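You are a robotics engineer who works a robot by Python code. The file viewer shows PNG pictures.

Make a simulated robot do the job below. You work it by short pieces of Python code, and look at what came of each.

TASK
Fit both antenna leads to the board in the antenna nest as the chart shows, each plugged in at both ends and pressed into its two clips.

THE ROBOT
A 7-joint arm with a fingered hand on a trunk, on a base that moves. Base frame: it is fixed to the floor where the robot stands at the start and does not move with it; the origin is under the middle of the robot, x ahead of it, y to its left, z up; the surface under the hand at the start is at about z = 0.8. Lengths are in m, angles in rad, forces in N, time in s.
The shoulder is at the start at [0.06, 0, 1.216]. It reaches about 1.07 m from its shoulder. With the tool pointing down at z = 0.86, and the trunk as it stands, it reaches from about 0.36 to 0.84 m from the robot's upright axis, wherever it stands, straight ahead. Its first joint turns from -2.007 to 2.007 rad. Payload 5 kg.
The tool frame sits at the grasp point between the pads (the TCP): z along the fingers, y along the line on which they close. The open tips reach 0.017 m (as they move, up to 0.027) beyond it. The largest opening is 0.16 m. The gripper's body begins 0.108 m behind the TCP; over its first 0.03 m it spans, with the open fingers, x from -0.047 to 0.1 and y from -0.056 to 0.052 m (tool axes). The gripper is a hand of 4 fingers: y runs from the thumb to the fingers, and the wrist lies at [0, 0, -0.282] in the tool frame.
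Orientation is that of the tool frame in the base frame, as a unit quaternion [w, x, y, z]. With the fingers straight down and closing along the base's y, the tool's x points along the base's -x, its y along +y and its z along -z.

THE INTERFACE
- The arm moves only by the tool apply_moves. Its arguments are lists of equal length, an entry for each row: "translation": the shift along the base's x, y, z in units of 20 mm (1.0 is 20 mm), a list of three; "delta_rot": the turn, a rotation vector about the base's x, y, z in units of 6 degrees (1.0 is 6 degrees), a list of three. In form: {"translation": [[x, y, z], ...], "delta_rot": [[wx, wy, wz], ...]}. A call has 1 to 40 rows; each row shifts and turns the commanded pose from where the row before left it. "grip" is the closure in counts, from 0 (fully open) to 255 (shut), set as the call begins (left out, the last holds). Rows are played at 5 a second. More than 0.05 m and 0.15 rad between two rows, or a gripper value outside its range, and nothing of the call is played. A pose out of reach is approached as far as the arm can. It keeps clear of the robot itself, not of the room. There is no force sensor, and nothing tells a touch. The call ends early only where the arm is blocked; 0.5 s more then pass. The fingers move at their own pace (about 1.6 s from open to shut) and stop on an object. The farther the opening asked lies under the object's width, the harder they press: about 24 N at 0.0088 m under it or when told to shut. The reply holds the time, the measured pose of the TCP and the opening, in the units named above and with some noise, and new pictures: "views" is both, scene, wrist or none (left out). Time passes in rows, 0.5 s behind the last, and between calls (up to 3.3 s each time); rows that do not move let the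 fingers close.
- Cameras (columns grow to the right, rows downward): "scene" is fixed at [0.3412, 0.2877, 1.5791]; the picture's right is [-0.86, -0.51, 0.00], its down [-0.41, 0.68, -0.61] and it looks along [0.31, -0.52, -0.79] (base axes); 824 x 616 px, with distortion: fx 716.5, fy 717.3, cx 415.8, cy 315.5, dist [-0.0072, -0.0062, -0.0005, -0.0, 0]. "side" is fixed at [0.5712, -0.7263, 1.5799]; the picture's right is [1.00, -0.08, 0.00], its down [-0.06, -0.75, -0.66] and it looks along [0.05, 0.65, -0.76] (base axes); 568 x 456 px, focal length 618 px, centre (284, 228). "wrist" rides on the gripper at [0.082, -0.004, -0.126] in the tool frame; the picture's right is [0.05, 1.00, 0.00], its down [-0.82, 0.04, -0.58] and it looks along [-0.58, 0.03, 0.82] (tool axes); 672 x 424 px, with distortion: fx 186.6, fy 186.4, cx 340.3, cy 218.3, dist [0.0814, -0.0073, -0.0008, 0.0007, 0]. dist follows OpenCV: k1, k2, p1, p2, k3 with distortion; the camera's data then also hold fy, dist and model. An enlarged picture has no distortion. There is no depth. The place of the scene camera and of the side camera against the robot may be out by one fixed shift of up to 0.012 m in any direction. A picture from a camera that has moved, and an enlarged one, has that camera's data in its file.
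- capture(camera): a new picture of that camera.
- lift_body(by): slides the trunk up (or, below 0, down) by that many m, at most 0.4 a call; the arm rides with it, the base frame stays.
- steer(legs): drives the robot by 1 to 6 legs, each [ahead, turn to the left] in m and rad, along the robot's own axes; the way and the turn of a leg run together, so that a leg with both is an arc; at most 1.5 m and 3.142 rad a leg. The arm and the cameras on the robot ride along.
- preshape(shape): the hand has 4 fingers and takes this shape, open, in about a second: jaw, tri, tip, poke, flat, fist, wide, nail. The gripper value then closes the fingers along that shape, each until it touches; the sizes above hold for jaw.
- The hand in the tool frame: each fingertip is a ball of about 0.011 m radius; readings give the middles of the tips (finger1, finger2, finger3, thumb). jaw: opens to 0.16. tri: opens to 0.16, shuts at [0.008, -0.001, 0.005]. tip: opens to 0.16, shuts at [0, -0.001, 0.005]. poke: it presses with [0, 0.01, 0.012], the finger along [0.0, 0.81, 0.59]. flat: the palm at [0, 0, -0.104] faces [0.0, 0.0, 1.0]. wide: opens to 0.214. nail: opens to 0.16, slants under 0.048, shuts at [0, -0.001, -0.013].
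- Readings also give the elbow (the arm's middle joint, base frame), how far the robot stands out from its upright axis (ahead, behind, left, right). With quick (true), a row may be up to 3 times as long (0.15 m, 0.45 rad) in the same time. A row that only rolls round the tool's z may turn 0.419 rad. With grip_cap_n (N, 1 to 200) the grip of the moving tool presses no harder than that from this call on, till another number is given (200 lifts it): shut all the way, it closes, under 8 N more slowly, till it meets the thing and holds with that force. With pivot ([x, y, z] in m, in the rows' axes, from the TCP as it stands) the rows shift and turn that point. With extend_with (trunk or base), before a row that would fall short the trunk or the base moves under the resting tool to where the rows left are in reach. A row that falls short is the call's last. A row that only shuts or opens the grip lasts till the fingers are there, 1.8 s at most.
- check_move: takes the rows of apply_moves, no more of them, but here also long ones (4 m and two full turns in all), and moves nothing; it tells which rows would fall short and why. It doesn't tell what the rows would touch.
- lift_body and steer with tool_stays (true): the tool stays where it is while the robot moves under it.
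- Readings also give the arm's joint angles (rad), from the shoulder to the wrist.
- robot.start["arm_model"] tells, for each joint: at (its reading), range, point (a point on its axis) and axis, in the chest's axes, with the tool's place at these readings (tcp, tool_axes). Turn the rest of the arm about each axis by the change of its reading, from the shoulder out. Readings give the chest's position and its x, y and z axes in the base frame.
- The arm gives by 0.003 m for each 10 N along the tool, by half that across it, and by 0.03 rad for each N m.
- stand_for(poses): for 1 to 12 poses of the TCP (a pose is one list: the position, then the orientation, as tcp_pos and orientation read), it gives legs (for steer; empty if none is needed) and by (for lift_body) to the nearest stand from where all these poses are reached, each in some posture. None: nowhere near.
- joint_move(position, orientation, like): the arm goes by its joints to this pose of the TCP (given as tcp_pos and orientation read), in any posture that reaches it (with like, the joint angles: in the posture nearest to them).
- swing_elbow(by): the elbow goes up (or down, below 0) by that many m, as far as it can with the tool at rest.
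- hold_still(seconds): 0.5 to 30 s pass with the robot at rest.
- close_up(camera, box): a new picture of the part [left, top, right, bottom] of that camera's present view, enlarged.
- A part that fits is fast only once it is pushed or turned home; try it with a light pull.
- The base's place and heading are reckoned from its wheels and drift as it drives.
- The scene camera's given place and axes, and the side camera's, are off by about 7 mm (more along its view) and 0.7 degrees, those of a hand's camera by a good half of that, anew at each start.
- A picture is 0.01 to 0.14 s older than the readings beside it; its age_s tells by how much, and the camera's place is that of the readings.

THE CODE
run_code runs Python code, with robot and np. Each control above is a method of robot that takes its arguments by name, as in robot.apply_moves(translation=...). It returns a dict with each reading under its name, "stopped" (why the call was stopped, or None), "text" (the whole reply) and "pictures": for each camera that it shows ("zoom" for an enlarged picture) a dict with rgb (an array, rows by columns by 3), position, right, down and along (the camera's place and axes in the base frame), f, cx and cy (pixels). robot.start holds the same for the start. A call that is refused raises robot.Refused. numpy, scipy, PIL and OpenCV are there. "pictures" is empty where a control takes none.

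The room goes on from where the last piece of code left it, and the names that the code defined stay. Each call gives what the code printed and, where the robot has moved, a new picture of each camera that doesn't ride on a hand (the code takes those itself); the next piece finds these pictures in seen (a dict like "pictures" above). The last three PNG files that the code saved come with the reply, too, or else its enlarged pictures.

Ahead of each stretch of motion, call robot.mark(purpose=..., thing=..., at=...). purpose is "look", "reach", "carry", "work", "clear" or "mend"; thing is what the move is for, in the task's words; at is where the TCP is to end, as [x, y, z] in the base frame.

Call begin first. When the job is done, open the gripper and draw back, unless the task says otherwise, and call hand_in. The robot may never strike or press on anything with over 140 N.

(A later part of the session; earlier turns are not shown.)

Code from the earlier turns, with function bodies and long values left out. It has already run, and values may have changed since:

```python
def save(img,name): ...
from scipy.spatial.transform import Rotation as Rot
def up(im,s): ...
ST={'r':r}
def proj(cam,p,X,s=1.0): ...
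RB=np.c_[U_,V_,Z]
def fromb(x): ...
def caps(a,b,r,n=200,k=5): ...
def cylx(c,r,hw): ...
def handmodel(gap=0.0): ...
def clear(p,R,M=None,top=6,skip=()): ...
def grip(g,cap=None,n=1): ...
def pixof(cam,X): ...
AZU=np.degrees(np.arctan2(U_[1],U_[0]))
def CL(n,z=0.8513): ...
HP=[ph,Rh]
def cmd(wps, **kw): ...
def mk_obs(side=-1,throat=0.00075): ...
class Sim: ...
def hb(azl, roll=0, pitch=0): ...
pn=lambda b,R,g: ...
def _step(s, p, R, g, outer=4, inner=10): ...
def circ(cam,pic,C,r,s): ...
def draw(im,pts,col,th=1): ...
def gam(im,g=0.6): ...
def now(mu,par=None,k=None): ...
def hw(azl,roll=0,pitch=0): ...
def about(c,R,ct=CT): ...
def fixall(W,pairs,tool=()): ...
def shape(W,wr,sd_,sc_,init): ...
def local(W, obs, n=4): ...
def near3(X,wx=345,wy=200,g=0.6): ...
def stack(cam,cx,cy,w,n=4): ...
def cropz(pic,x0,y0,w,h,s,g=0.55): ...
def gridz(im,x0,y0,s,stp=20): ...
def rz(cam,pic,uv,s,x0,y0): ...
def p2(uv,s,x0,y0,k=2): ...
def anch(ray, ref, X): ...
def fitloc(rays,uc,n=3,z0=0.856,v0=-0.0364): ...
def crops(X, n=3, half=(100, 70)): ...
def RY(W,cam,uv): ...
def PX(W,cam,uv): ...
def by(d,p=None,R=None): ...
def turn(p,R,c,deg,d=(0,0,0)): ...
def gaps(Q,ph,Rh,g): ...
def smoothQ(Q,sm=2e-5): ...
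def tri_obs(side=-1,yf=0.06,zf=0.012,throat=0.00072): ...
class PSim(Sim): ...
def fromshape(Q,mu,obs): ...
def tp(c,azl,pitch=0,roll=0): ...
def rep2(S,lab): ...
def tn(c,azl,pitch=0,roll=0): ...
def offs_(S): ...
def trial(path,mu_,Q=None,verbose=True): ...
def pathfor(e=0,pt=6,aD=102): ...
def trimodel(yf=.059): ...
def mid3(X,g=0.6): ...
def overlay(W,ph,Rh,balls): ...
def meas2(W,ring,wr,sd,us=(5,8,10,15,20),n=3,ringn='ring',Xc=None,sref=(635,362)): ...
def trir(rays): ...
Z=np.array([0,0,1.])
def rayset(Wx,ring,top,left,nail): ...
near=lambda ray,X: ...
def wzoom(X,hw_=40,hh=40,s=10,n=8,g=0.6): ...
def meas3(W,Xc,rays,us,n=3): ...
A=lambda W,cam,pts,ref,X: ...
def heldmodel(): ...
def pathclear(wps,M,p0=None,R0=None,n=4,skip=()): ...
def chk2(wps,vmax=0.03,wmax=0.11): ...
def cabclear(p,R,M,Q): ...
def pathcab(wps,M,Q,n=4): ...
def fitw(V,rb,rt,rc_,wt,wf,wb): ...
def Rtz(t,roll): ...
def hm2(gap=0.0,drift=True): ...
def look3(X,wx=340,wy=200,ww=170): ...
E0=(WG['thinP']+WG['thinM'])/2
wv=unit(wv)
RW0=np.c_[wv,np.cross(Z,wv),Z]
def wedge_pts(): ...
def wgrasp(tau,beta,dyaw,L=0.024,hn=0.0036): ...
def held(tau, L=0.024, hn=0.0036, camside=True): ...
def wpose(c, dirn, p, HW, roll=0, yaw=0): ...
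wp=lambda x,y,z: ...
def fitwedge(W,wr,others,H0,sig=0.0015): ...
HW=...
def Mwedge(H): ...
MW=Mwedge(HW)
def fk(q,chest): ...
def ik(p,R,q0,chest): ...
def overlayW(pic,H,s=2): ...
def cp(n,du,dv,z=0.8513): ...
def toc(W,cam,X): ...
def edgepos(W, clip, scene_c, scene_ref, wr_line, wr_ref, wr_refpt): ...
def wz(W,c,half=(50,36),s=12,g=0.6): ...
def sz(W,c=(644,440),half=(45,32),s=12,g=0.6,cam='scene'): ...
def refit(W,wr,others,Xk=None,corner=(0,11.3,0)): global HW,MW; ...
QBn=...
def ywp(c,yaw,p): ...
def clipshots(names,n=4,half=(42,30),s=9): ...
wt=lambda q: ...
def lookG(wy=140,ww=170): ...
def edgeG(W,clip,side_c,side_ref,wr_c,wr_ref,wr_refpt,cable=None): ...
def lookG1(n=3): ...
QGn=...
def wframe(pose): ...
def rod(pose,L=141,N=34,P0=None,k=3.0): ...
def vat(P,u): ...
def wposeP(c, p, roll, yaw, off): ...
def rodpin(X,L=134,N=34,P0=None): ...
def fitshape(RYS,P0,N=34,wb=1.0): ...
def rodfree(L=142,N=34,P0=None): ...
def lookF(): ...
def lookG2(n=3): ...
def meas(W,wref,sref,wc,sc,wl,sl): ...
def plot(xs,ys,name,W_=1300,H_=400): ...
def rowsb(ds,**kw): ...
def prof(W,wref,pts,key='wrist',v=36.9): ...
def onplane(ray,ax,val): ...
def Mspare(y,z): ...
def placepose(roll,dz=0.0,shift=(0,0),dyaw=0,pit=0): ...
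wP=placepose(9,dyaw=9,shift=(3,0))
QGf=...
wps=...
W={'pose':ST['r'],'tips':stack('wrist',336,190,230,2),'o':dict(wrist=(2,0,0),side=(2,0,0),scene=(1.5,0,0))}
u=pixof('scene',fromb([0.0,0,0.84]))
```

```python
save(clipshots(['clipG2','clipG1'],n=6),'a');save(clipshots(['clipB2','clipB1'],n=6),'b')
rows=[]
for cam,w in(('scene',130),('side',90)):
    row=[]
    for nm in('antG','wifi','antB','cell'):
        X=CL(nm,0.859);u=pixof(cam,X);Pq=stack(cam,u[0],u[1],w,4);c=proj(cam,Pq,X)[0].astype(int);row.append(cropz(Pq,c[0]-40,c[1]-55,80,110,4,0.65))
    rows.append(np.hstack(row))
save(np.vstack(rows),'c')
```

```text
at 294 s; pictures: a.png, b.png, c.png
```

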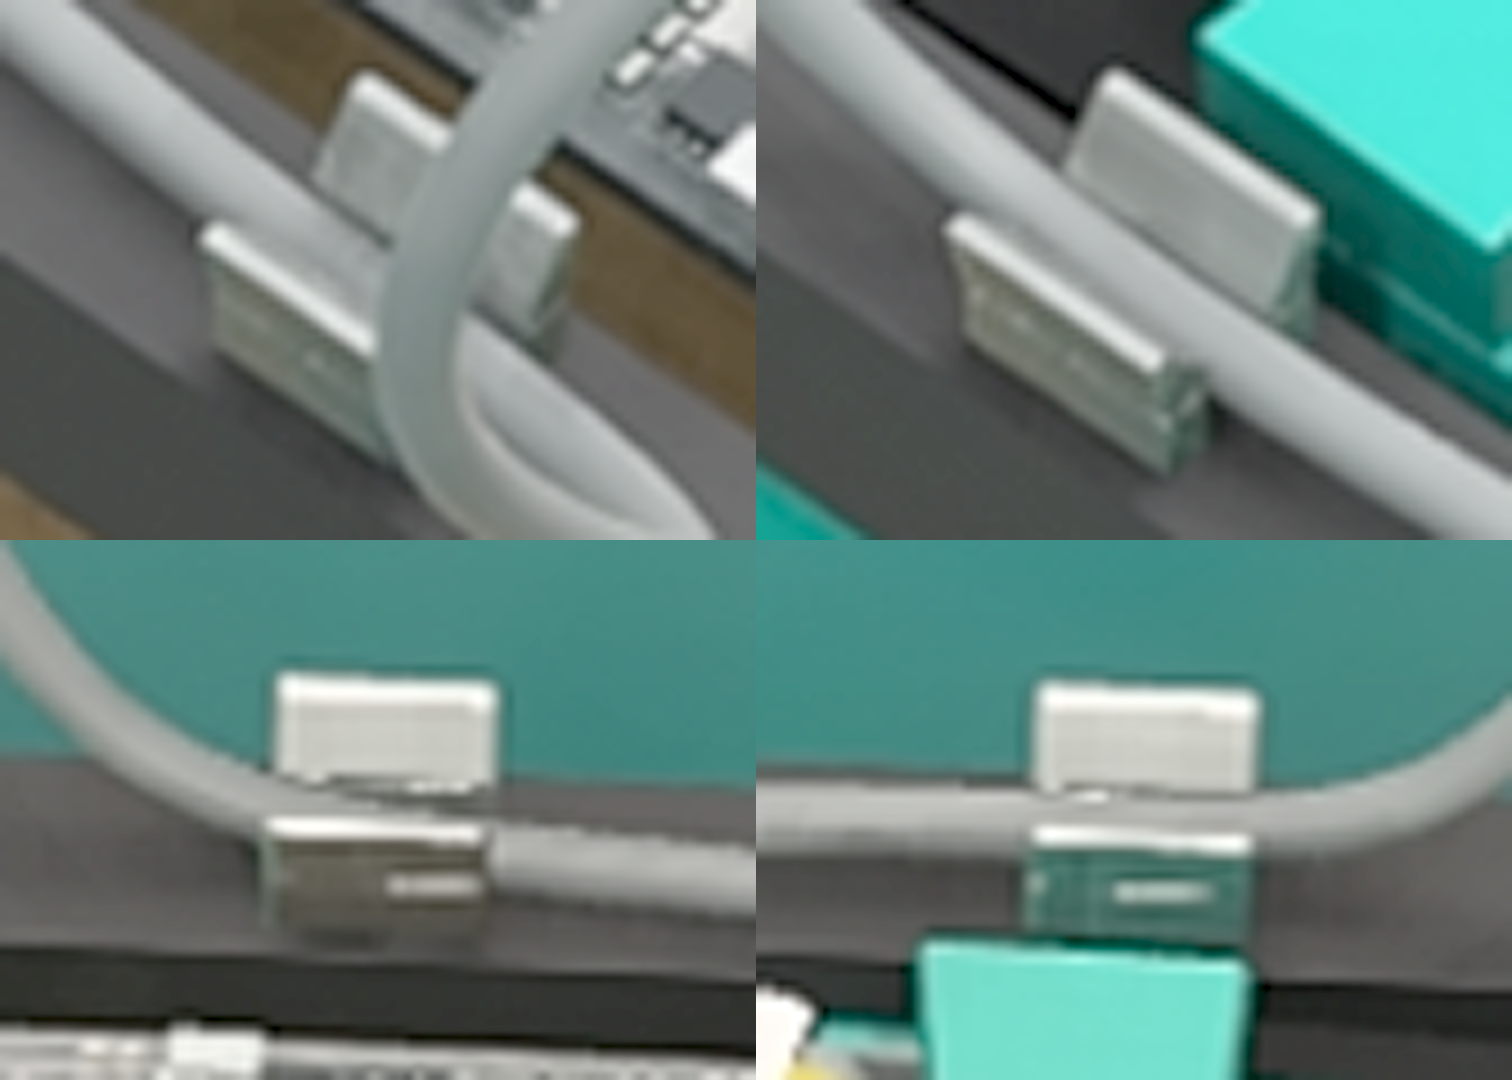

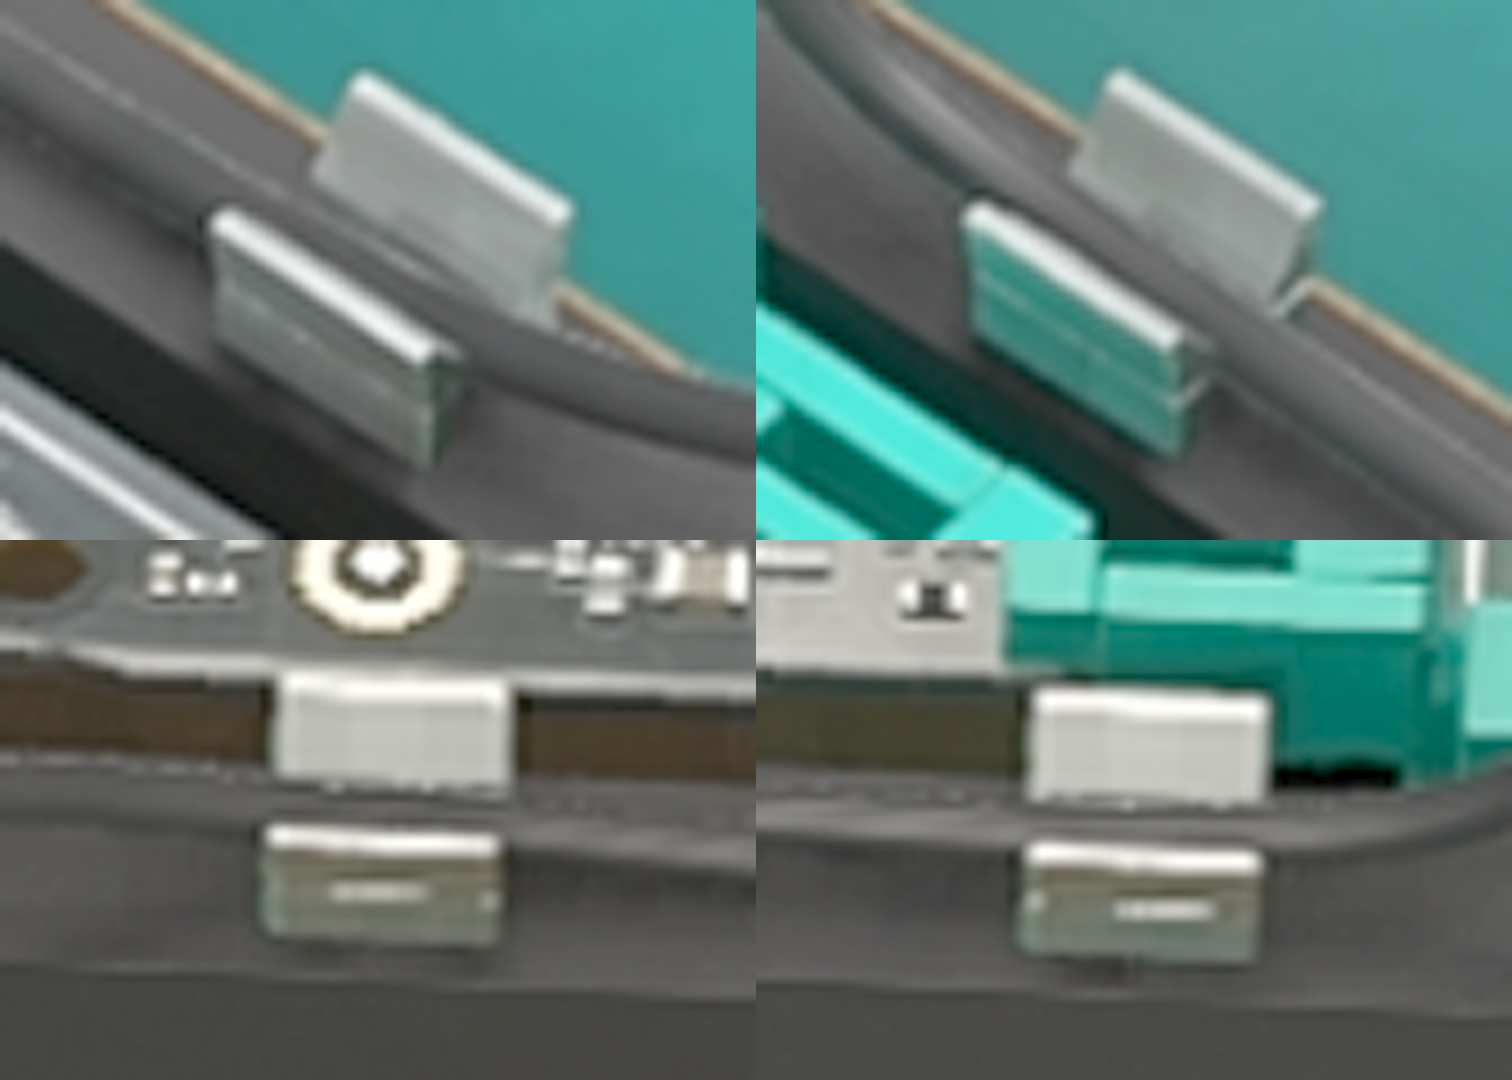

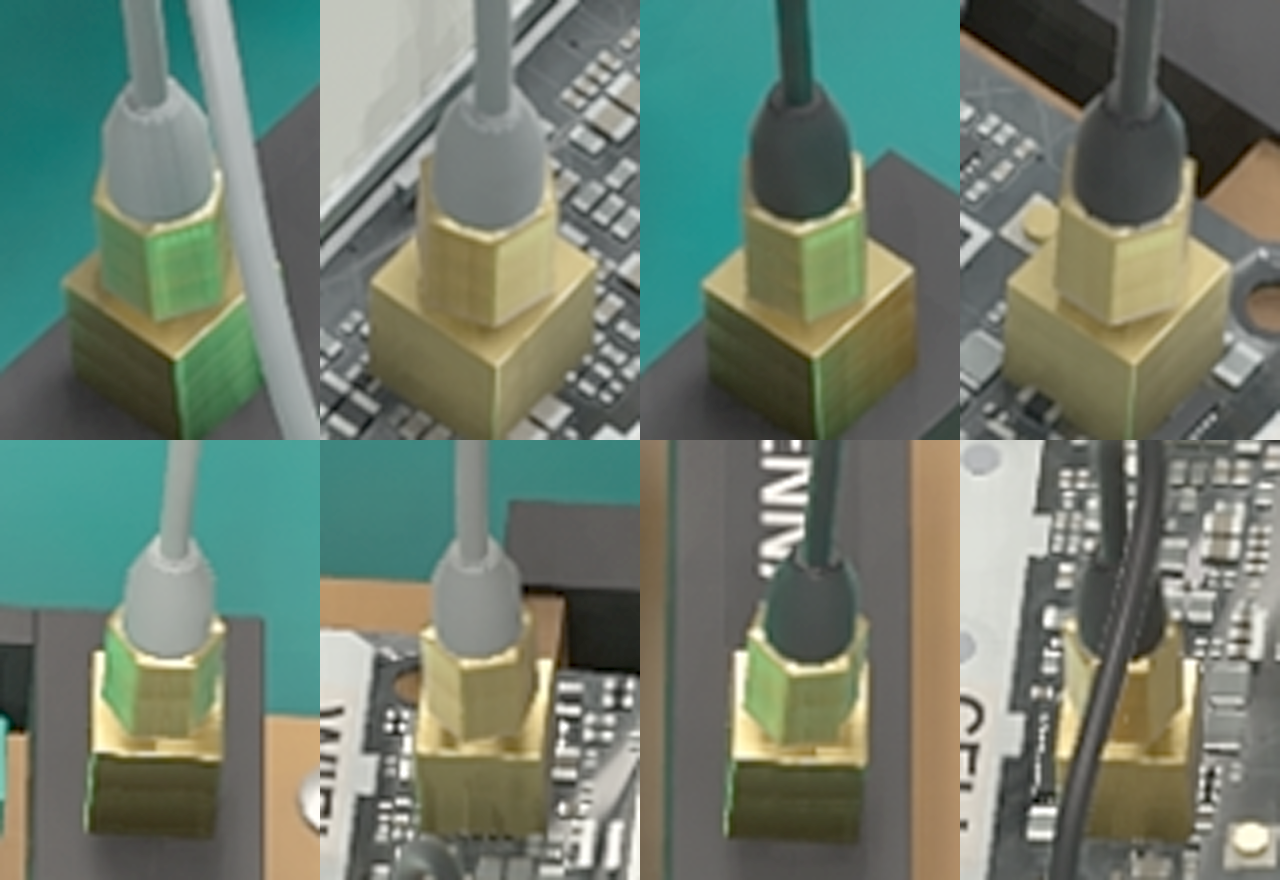

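```python
r=cmd([(wP[0]+Z*0.012,wP[1])],vmax=0.005,grip_cap_n=3)
t=np.array(r['fingertips']);M=Mspare(t[2][1],t[2][2])
for roll in(6,9,11,13):
    w=placepose(roll,dyaw=9,shift=(3,0));print(roll,[c for c in clear(*w,M,top=12,skip=('orange',)) if c[1] in('park3','park1','tdip')])
Pq=stack('wrist',336,190,230,2);save(gam(up(Pq['rgb'],2),.7),'a')
```

```text
t 295.6 stopped None tcp [0.7901, -0.145, 0.8152] q [0.069, 0.981, -0.163, 0.081] open 0.0113 
 tips [[0.0301, 0.1082, -0.0022], [0.0003, 0.0162, -0.011], [-0.0305, 0.1074, -0.002], [0.0008, -0.0209, -0.0133]] 
 joints [-0.194, 1.114, -0.525, 1.475, 0.461, 0.637, 1.189] chest [0.0831, -0.0012, 1.2184]
6 [(-5.6, 'park3', 'table'), (4.9, 'park1', 'table'), (6.5, 'tdip', 'table')]
9 [(0.7, 'park3', 'table'), (4.9, 'tdip', 'table'), (11.2, 'park1', 'table')]
11 [(3.8, 'tdip', 'table'), (4.9, 'park3', 'table'), (15.3, 'park1', 'table')]
13 [(2.7, 'tdip', 'table'), (9.0, 'park3', 'table'), (19.3, 'park1', 'table')]
at 296 s; pictures: scene, side, a.png
```

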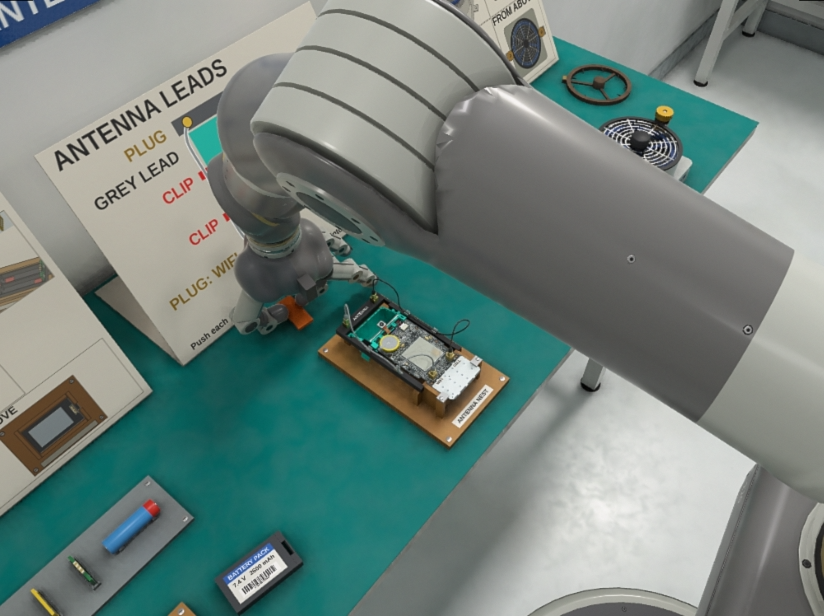

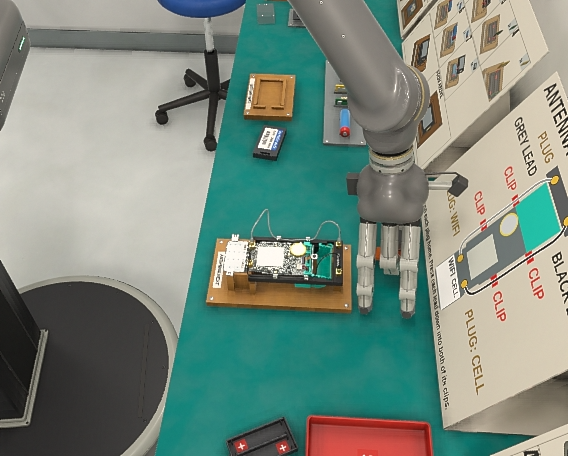

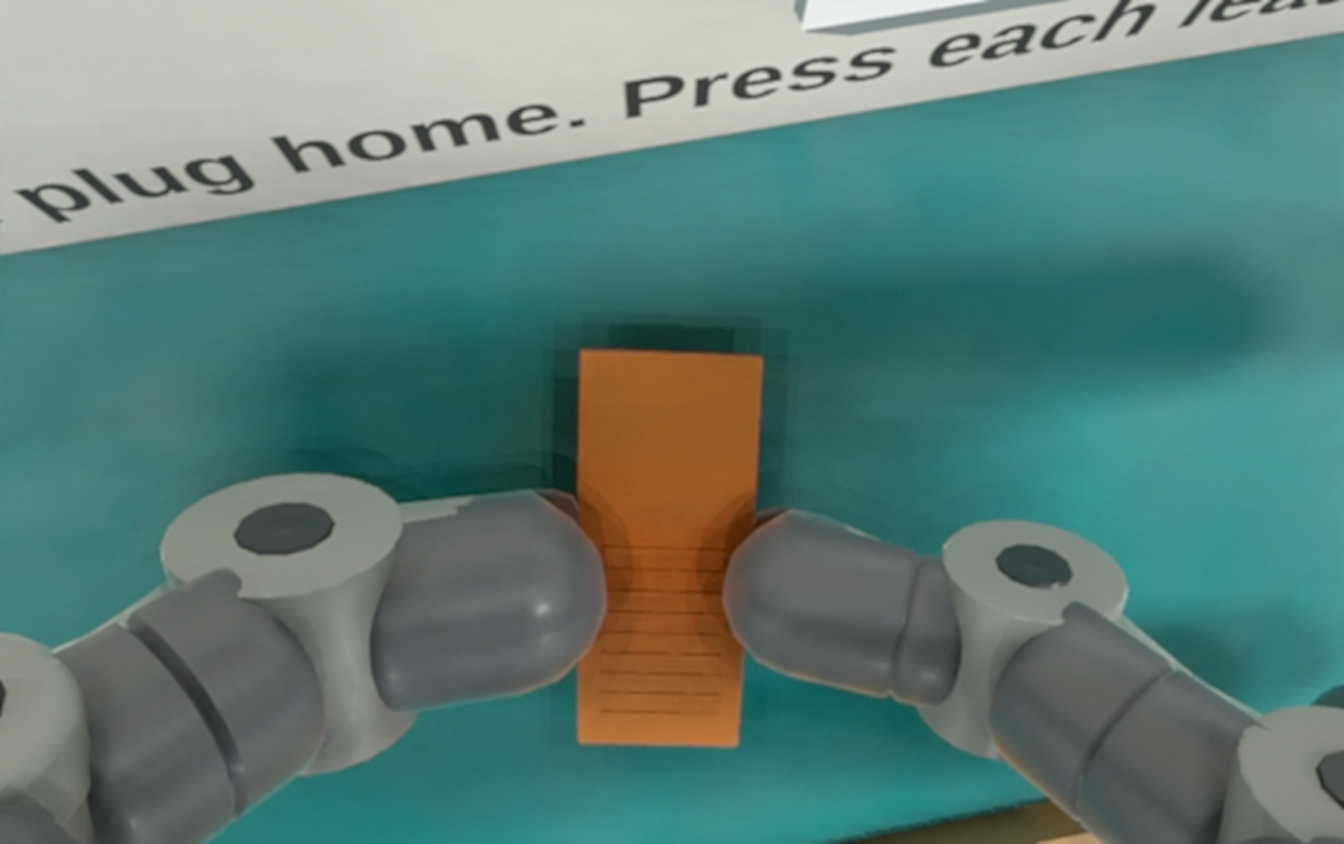

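```python
w=placepose(10,dz=0.0003,dyaw=9,shift=(3,0))
r=cmd([w],vmax=0.004)
robot.mark(purpose='clear',thing='let go of the orange wedge',at=w[0].tolist())
r=grip(205,200)
Pq=stack('wrist',336,190,230,2);save(gam(up(Pq['rgb'],2),.7),'a')
u=pixof('scene',E0-wv*0.02);Pq=stack('scene',u[0],u[1],130,2);save(gam(up(Pq['rgb'],1.5),.7),'b')
```

```text
t 296.8 stopped None tcp [0.7914, -0.1438, 0.8053] q [0.074, 0.981, -0.163, 0.079] open 0.0117 
 tips [[0.0296, 0.1103, -0.0032], [0.0003, 0.0162, -0.011], [-0.0302, 0.1102, -0.0033], [0.0008, -0.0209, -0.0133]] 
 joints [-0.201, 1.141, -0.531, 1.461, 0.463, 0.628, 1.204] chest [0.0832, -0.0012, 1.2184]
t 298.2 stopped None tcp [0.7913, -0.1438, 0.8052] q [0.077, 0.981, -0.162, 0.075] open 0.0315 
 tips [[0.0296, 0.125, -0.0154], [-0.0008, 0.0269, -0.0105], [-0.0301, 0.1239, -0.0142], [0.0002, -0.0284, -0.0137]] 
 joints [-0.208, 1.147, -0.538, 1.452, 0.454, 0.641, 1.21] chest [0.0832, -0.0012, 1.2184]
at 298 s; pictures: scene, side, a.png, b.png
```

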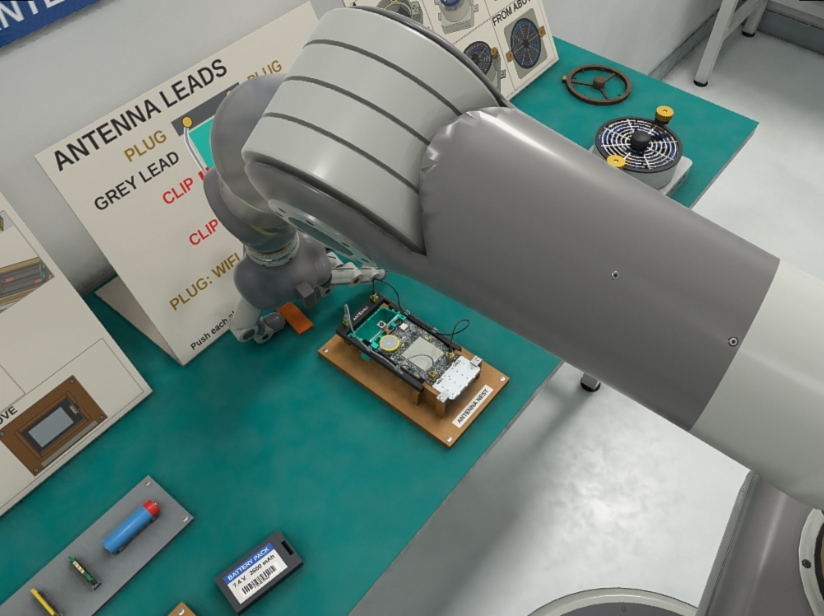

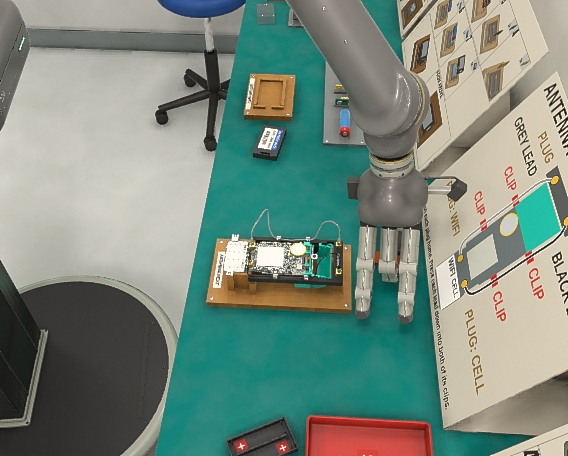

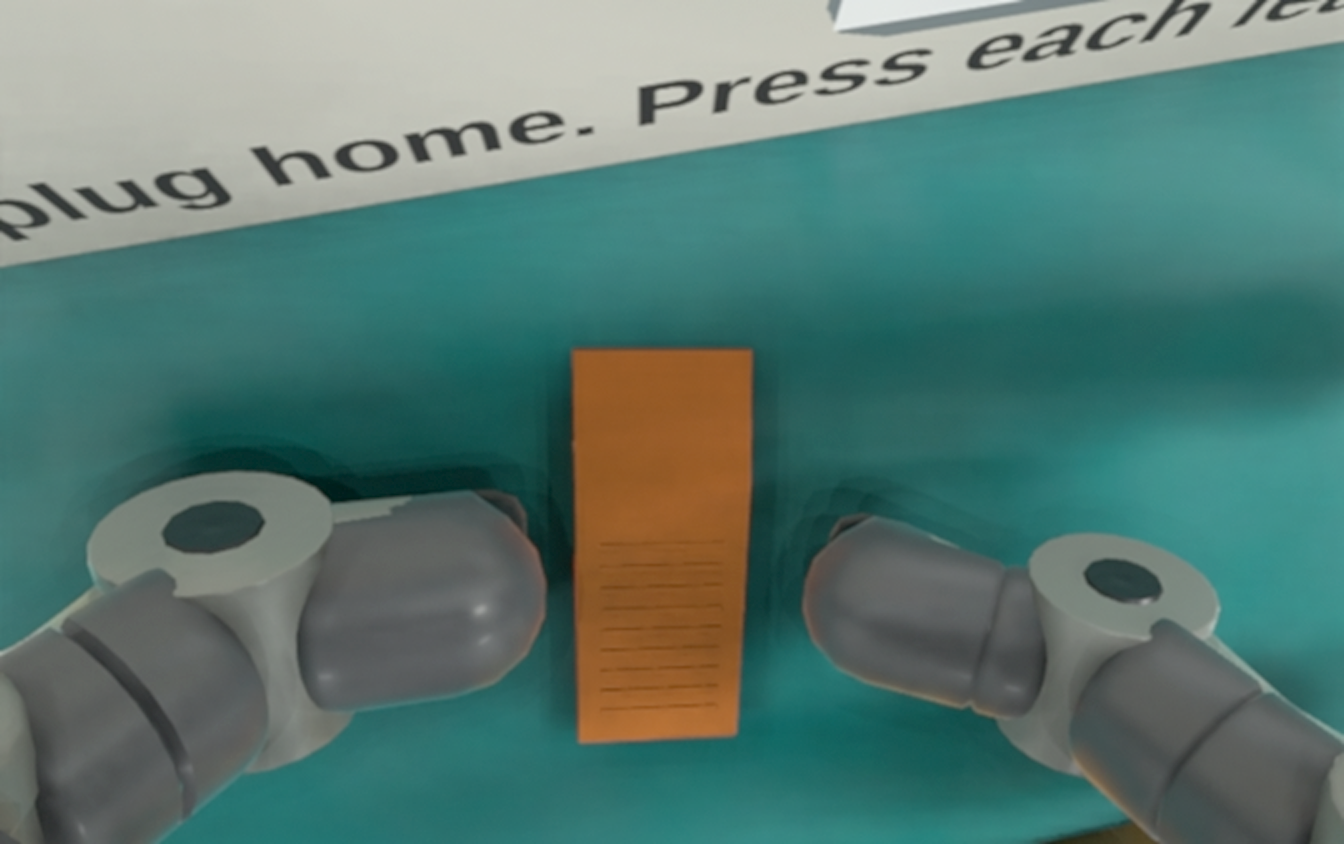

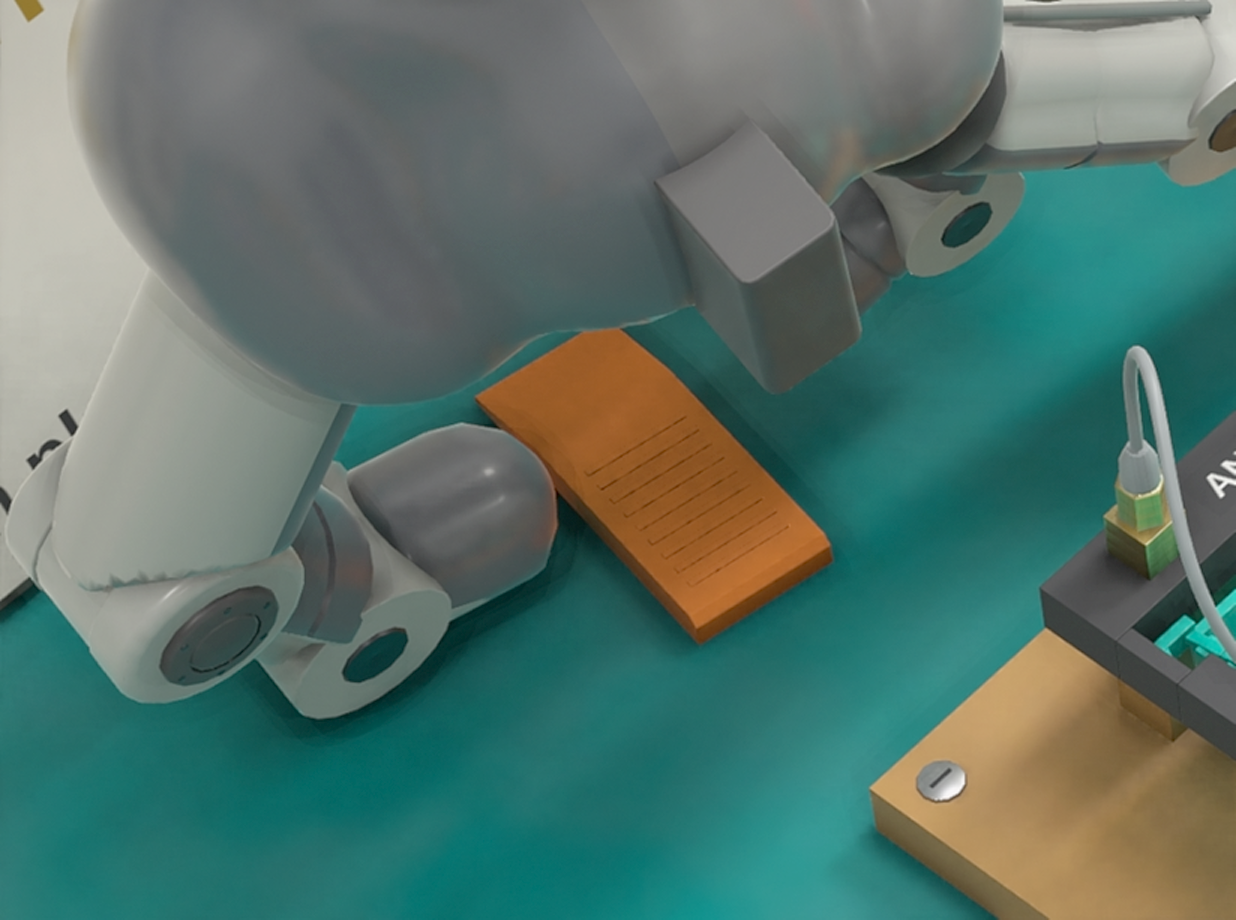

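```python
M=handmodel(0.03)
w1=(HP[0]+np.array([0,0.002,0.055]),HP[1])
w2=(HP[0]+np.array([-0.012,0.02,0.15]),HP[1]);w3=(np.array([0.66,0.03,1.05]),HP[1])
pathclear([w1,w2,w3],M,skip=('orange',))
for Q in(QBn,QGf,QGn): pathcab([w1,w2,w3],M,Q)
chk2([w1,w2,w3],0.03,0.1)
```

```text
0 [(14.7, 'tnail', 'table'), (26.0, 'park3', 'plug_antB'), (29.6, 'park3', 'plug_antB'), (35.7, 'park3', 'plug_antB')]
1 [(49.4, 'park3', 'plug_antB'), (64.5, 'park3', 'plug_antB'), (82.1, 'park3', 'plug_antB'), (102.2, 'park3', 'plug_antB')]
2 [(121.1, 'park3', 'plug_antB'), (151.3, 'park3', 'plug_antG'), (175.5, 'park3', 'plug_wifi'), (200.5, 'park3', 'plug_wifi')]
0 [(21.1, 'park3'), (23.1, 'park3'), (28.4, 'park3'), (32.4, 'park3')]
1 [(38.8, 'park3'), (51.9, 'park3'), (66.2, 'park3'), (83.2, 'park3')]
2 [(95.6, 'park3'), (129.0, 'park3'), (163.9, 'park3'), (195.5, 'park3')]
0 [(33.6, 'palm'), (42.9, 'palm'), (51.2, 'park3'), (59.4, 'park3')]
1 [(70.1, 'fdip'), (73.8, 'fdip'), (82.3, 'fdip'), (95.0, 'fnail')]
2 [(98.2, 'fdip'), (122.2, 'park3'), (149.5, 'park1'), (181.5, 'park1')]
0 [(128.4, 'box'), (134.5, 'box'), (141.6, 'box'), (149.5, 'box')]
1 [(156.9, 'park3'), (162.2, 'park3'), (165.3, 'park3'), (171.4, 'park3')]
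2 [(149.1, 'park3'), (136.7, 'park3'), (143.3, 'park3'), (166.9, 'park3')]
15 rows every row is in reach
fingertips at the last pose, as now bent (base frame): [[0.643, -0.094, 1.086], [0.648, 0.007, 1.064], [0.588, -0.074, 1.074], [0.666, 0.06, 1.06]]
at 298 s; pictures: scene, side
```

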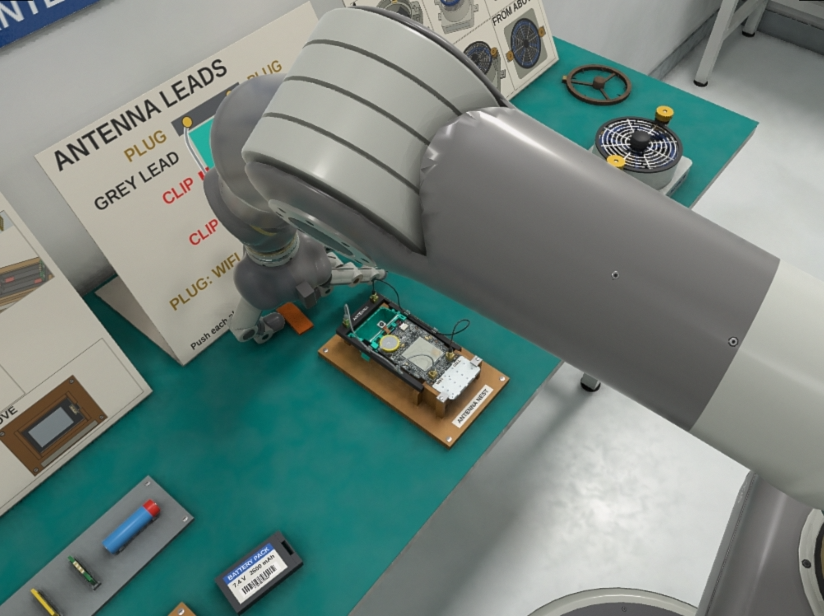

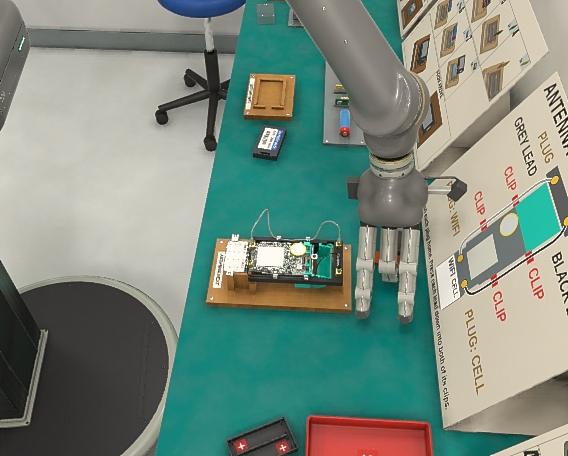

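```python
w3=(np.array([0.70,-0.01,1.01]),HP[1]);w2=(HP[0]+np.array([-0.01,0.018,0.14]),HP[1])
pathclear([w1,w2,w3],M,skip=('orange',))
robot.mark(purpose='clear',thing='hand clear of the nest',at=w3[0].tolist())
r=cmd([w1],vmax=0.02)
r=cmd([w2,w3],vmax=0.03,grip=0)
u=pixof('side',fromb([-0.03,0,0.85]));Pq=stack('side',u[0],u[1],210,3);save(gam(up(Pq['rgb'],2.2),.8),'a')
u=pixof('scene',fromb([-0.03,0,0.85]));Pq=stack('scene',u[0],u[1],270,3);save(gam(up(Pq['rgb'],1.5),.8),'b')
save(robot.start['pictures']['side']['rgb'] if 'side' in robot.start['pictures'] else robot.start['pictures']['scene']['rgb'],'c')
```

```text
0 [(14.7, 'tnail', 'table'), (26.0, 'park3', 'plug_antB'), (29.6, 'park3', 'plug_antB'), (35.7, 'park3', 'plug_antB')]
1 [(47.7, 'park3', 'plug_antB'), (61.4, 'park3', 'plug_antB'), (76.4, 'park3', 'plug_antB'), (93.6, 'park3', 'plug_antB')]
2 [(103.3, 'park3', 'plug_antB'), (121.9, 'park3', 'plug_antB'), (142.7, 'park3', 'plug_antG'), (162.9, 'park3', 'plug_wifi')]
t 299.7 stopped None tcp [0.791, -0.1436, 0.8595] q [0.077, 0.981, -0.162, 0.078] open 0.0321 
 tips [[0.031, 0.1244, -0.0135], [-0.0008, 0.0269, -0.0105], [-0.03, 0.1229, -0.0131], [0.0002, -0.0284, -0.0137]] 
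 joints [-0.239, 1.049, -0.581, 1.497, 0.405, 0.71, 1.197] chest [0.0833, -0.0013, 1.2184]
t 302.2 stopped None tcp [0.6969, -0.0099, 1.011] q [0.077, 0.981, -0.163, 0.078] open 0.1601 
 tips [[0.031, 0.1244, -0.0135], [0.0003, 0.0902, 0.0066], [-0.03, 0.1229, -0.0131], [0.0005, -0.0931, 0.0038]] 
 joints [-0.71, 0.648, -0.81, 1.878, 0.215, 0.812, 1.414] chest [0.083, -0.0011, 1.2184]
at 302 s; pictures: scene, side, a.png, b.png, c.png
```

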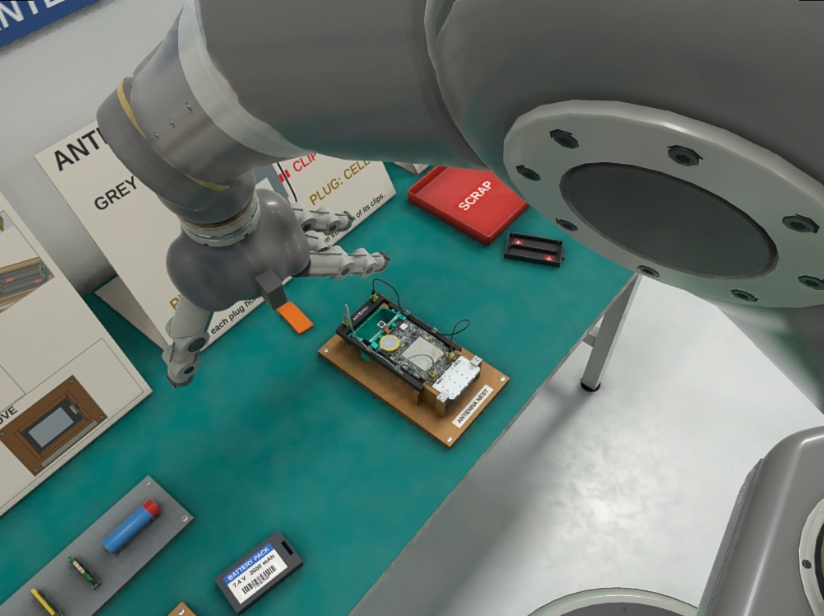

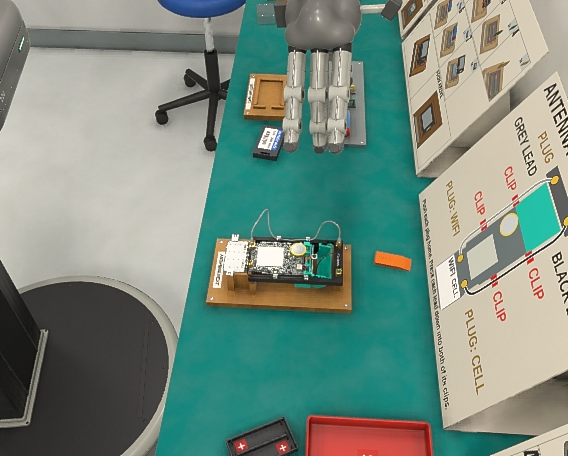

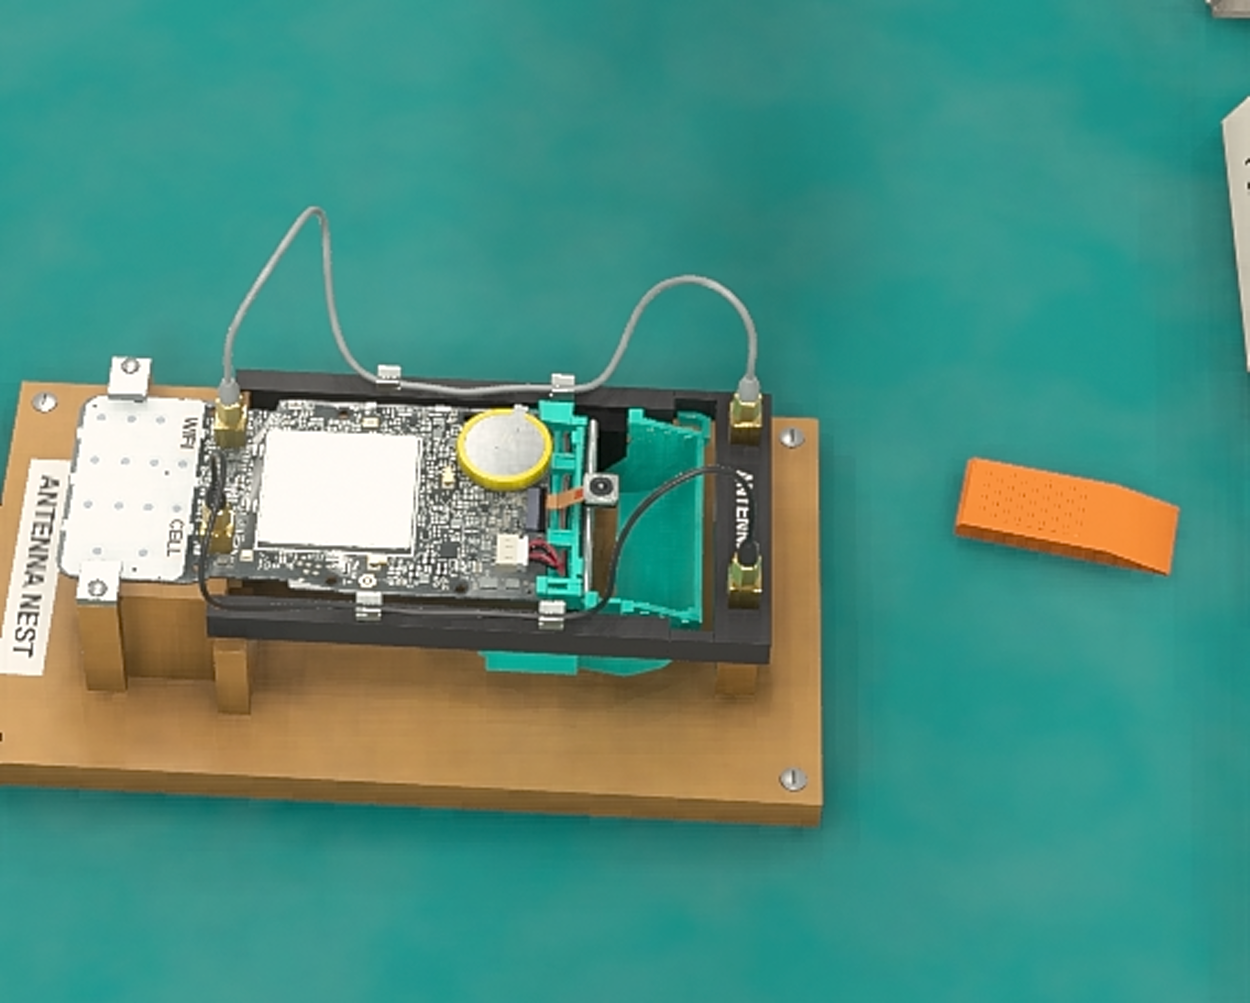

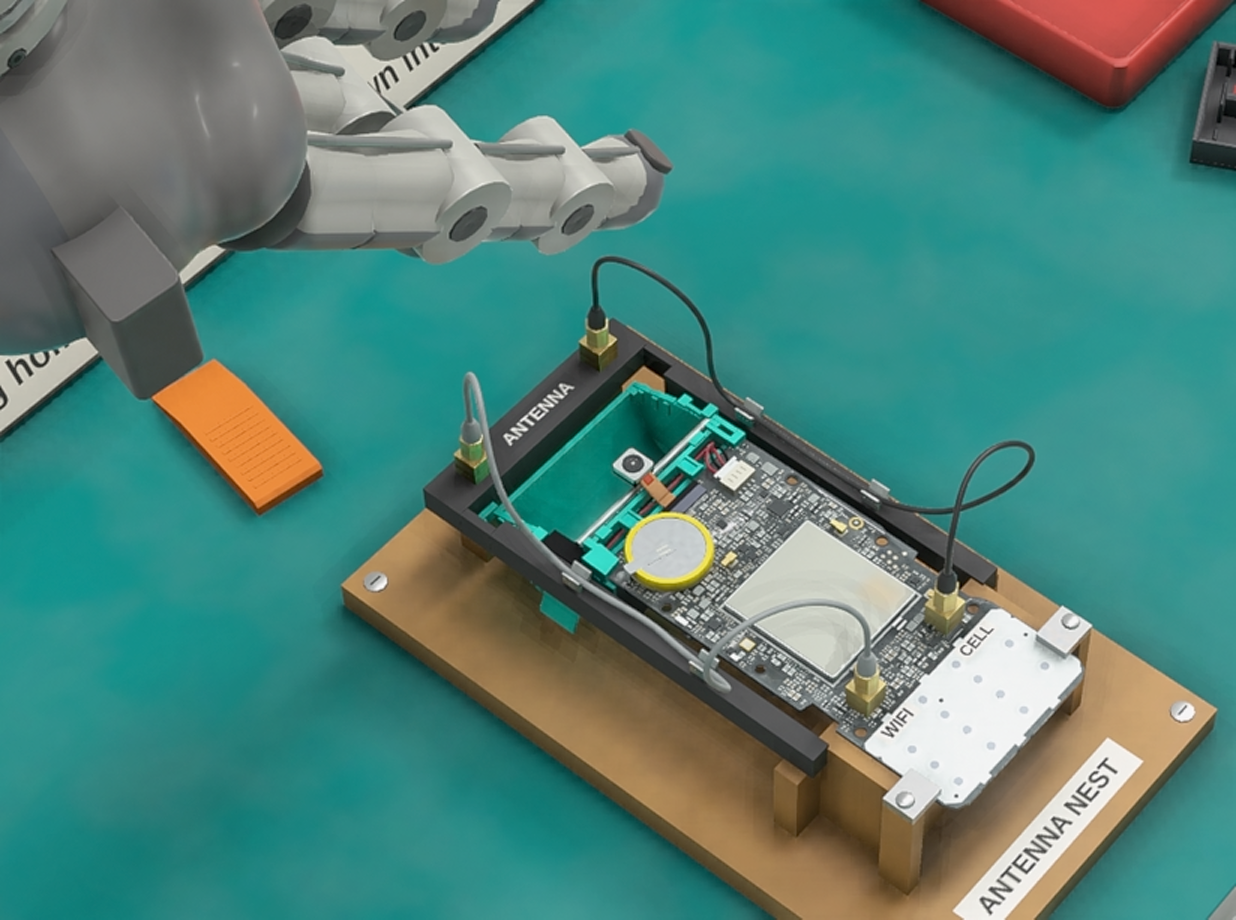

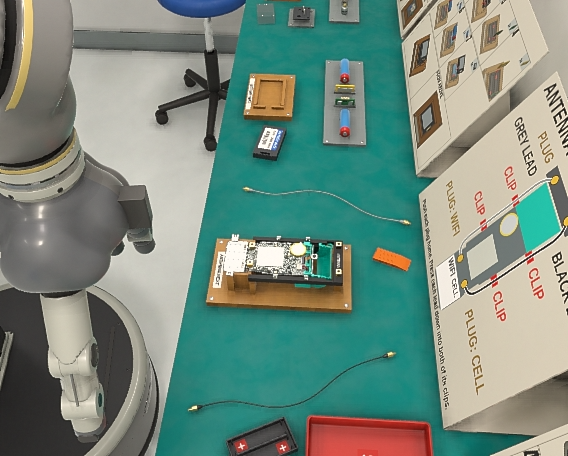

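```python
save(clipshots(['clipG2','clipG1'],n=6),'a');save(clipshots(['clipB2','clipB1'],n=6),'b')
def orange(p):
    im=p['rgb'].astype(int);m=(im[...,0]>170)&(im[...,0]-im[...,1]>70)&(im[...,2]<90)&(im[...,1]>60);m[:235]=0;m[285:]=0;m[:,:362]=0;m[:,425:]=0
    y,x=np.nonzero(m);P=[]
    for q in zip(x,y):
        o,d=rz('side',p,q,1,0,0);P.append((o+d*(0.805-o[2])/d[2])[:2])
    P=np.array(P);c=P.mean(0);v=np.linalg.svd(P-c)[2][0];v*=np.sign(v[0]);return c,np.degrees(np.arctan2(v[1],v[0]))
a=orange(robot.start['pictures']['side']);b=orange(robot.capture(camera='side')['pictures']['side']);print(a,b,np.linalg.norm(a[0]-b[0])*1000,b[1]-a[1])
```

```text
(array([ 0.788 , -0.1357]), np.float64(-31.488482455214626)) (array([ 0.7882, -0.1391]), np.float64(-21.46098053383321)) 3.4023164395068086 10.027501921381415
at 302 s; pictures: a.png, b.png
```

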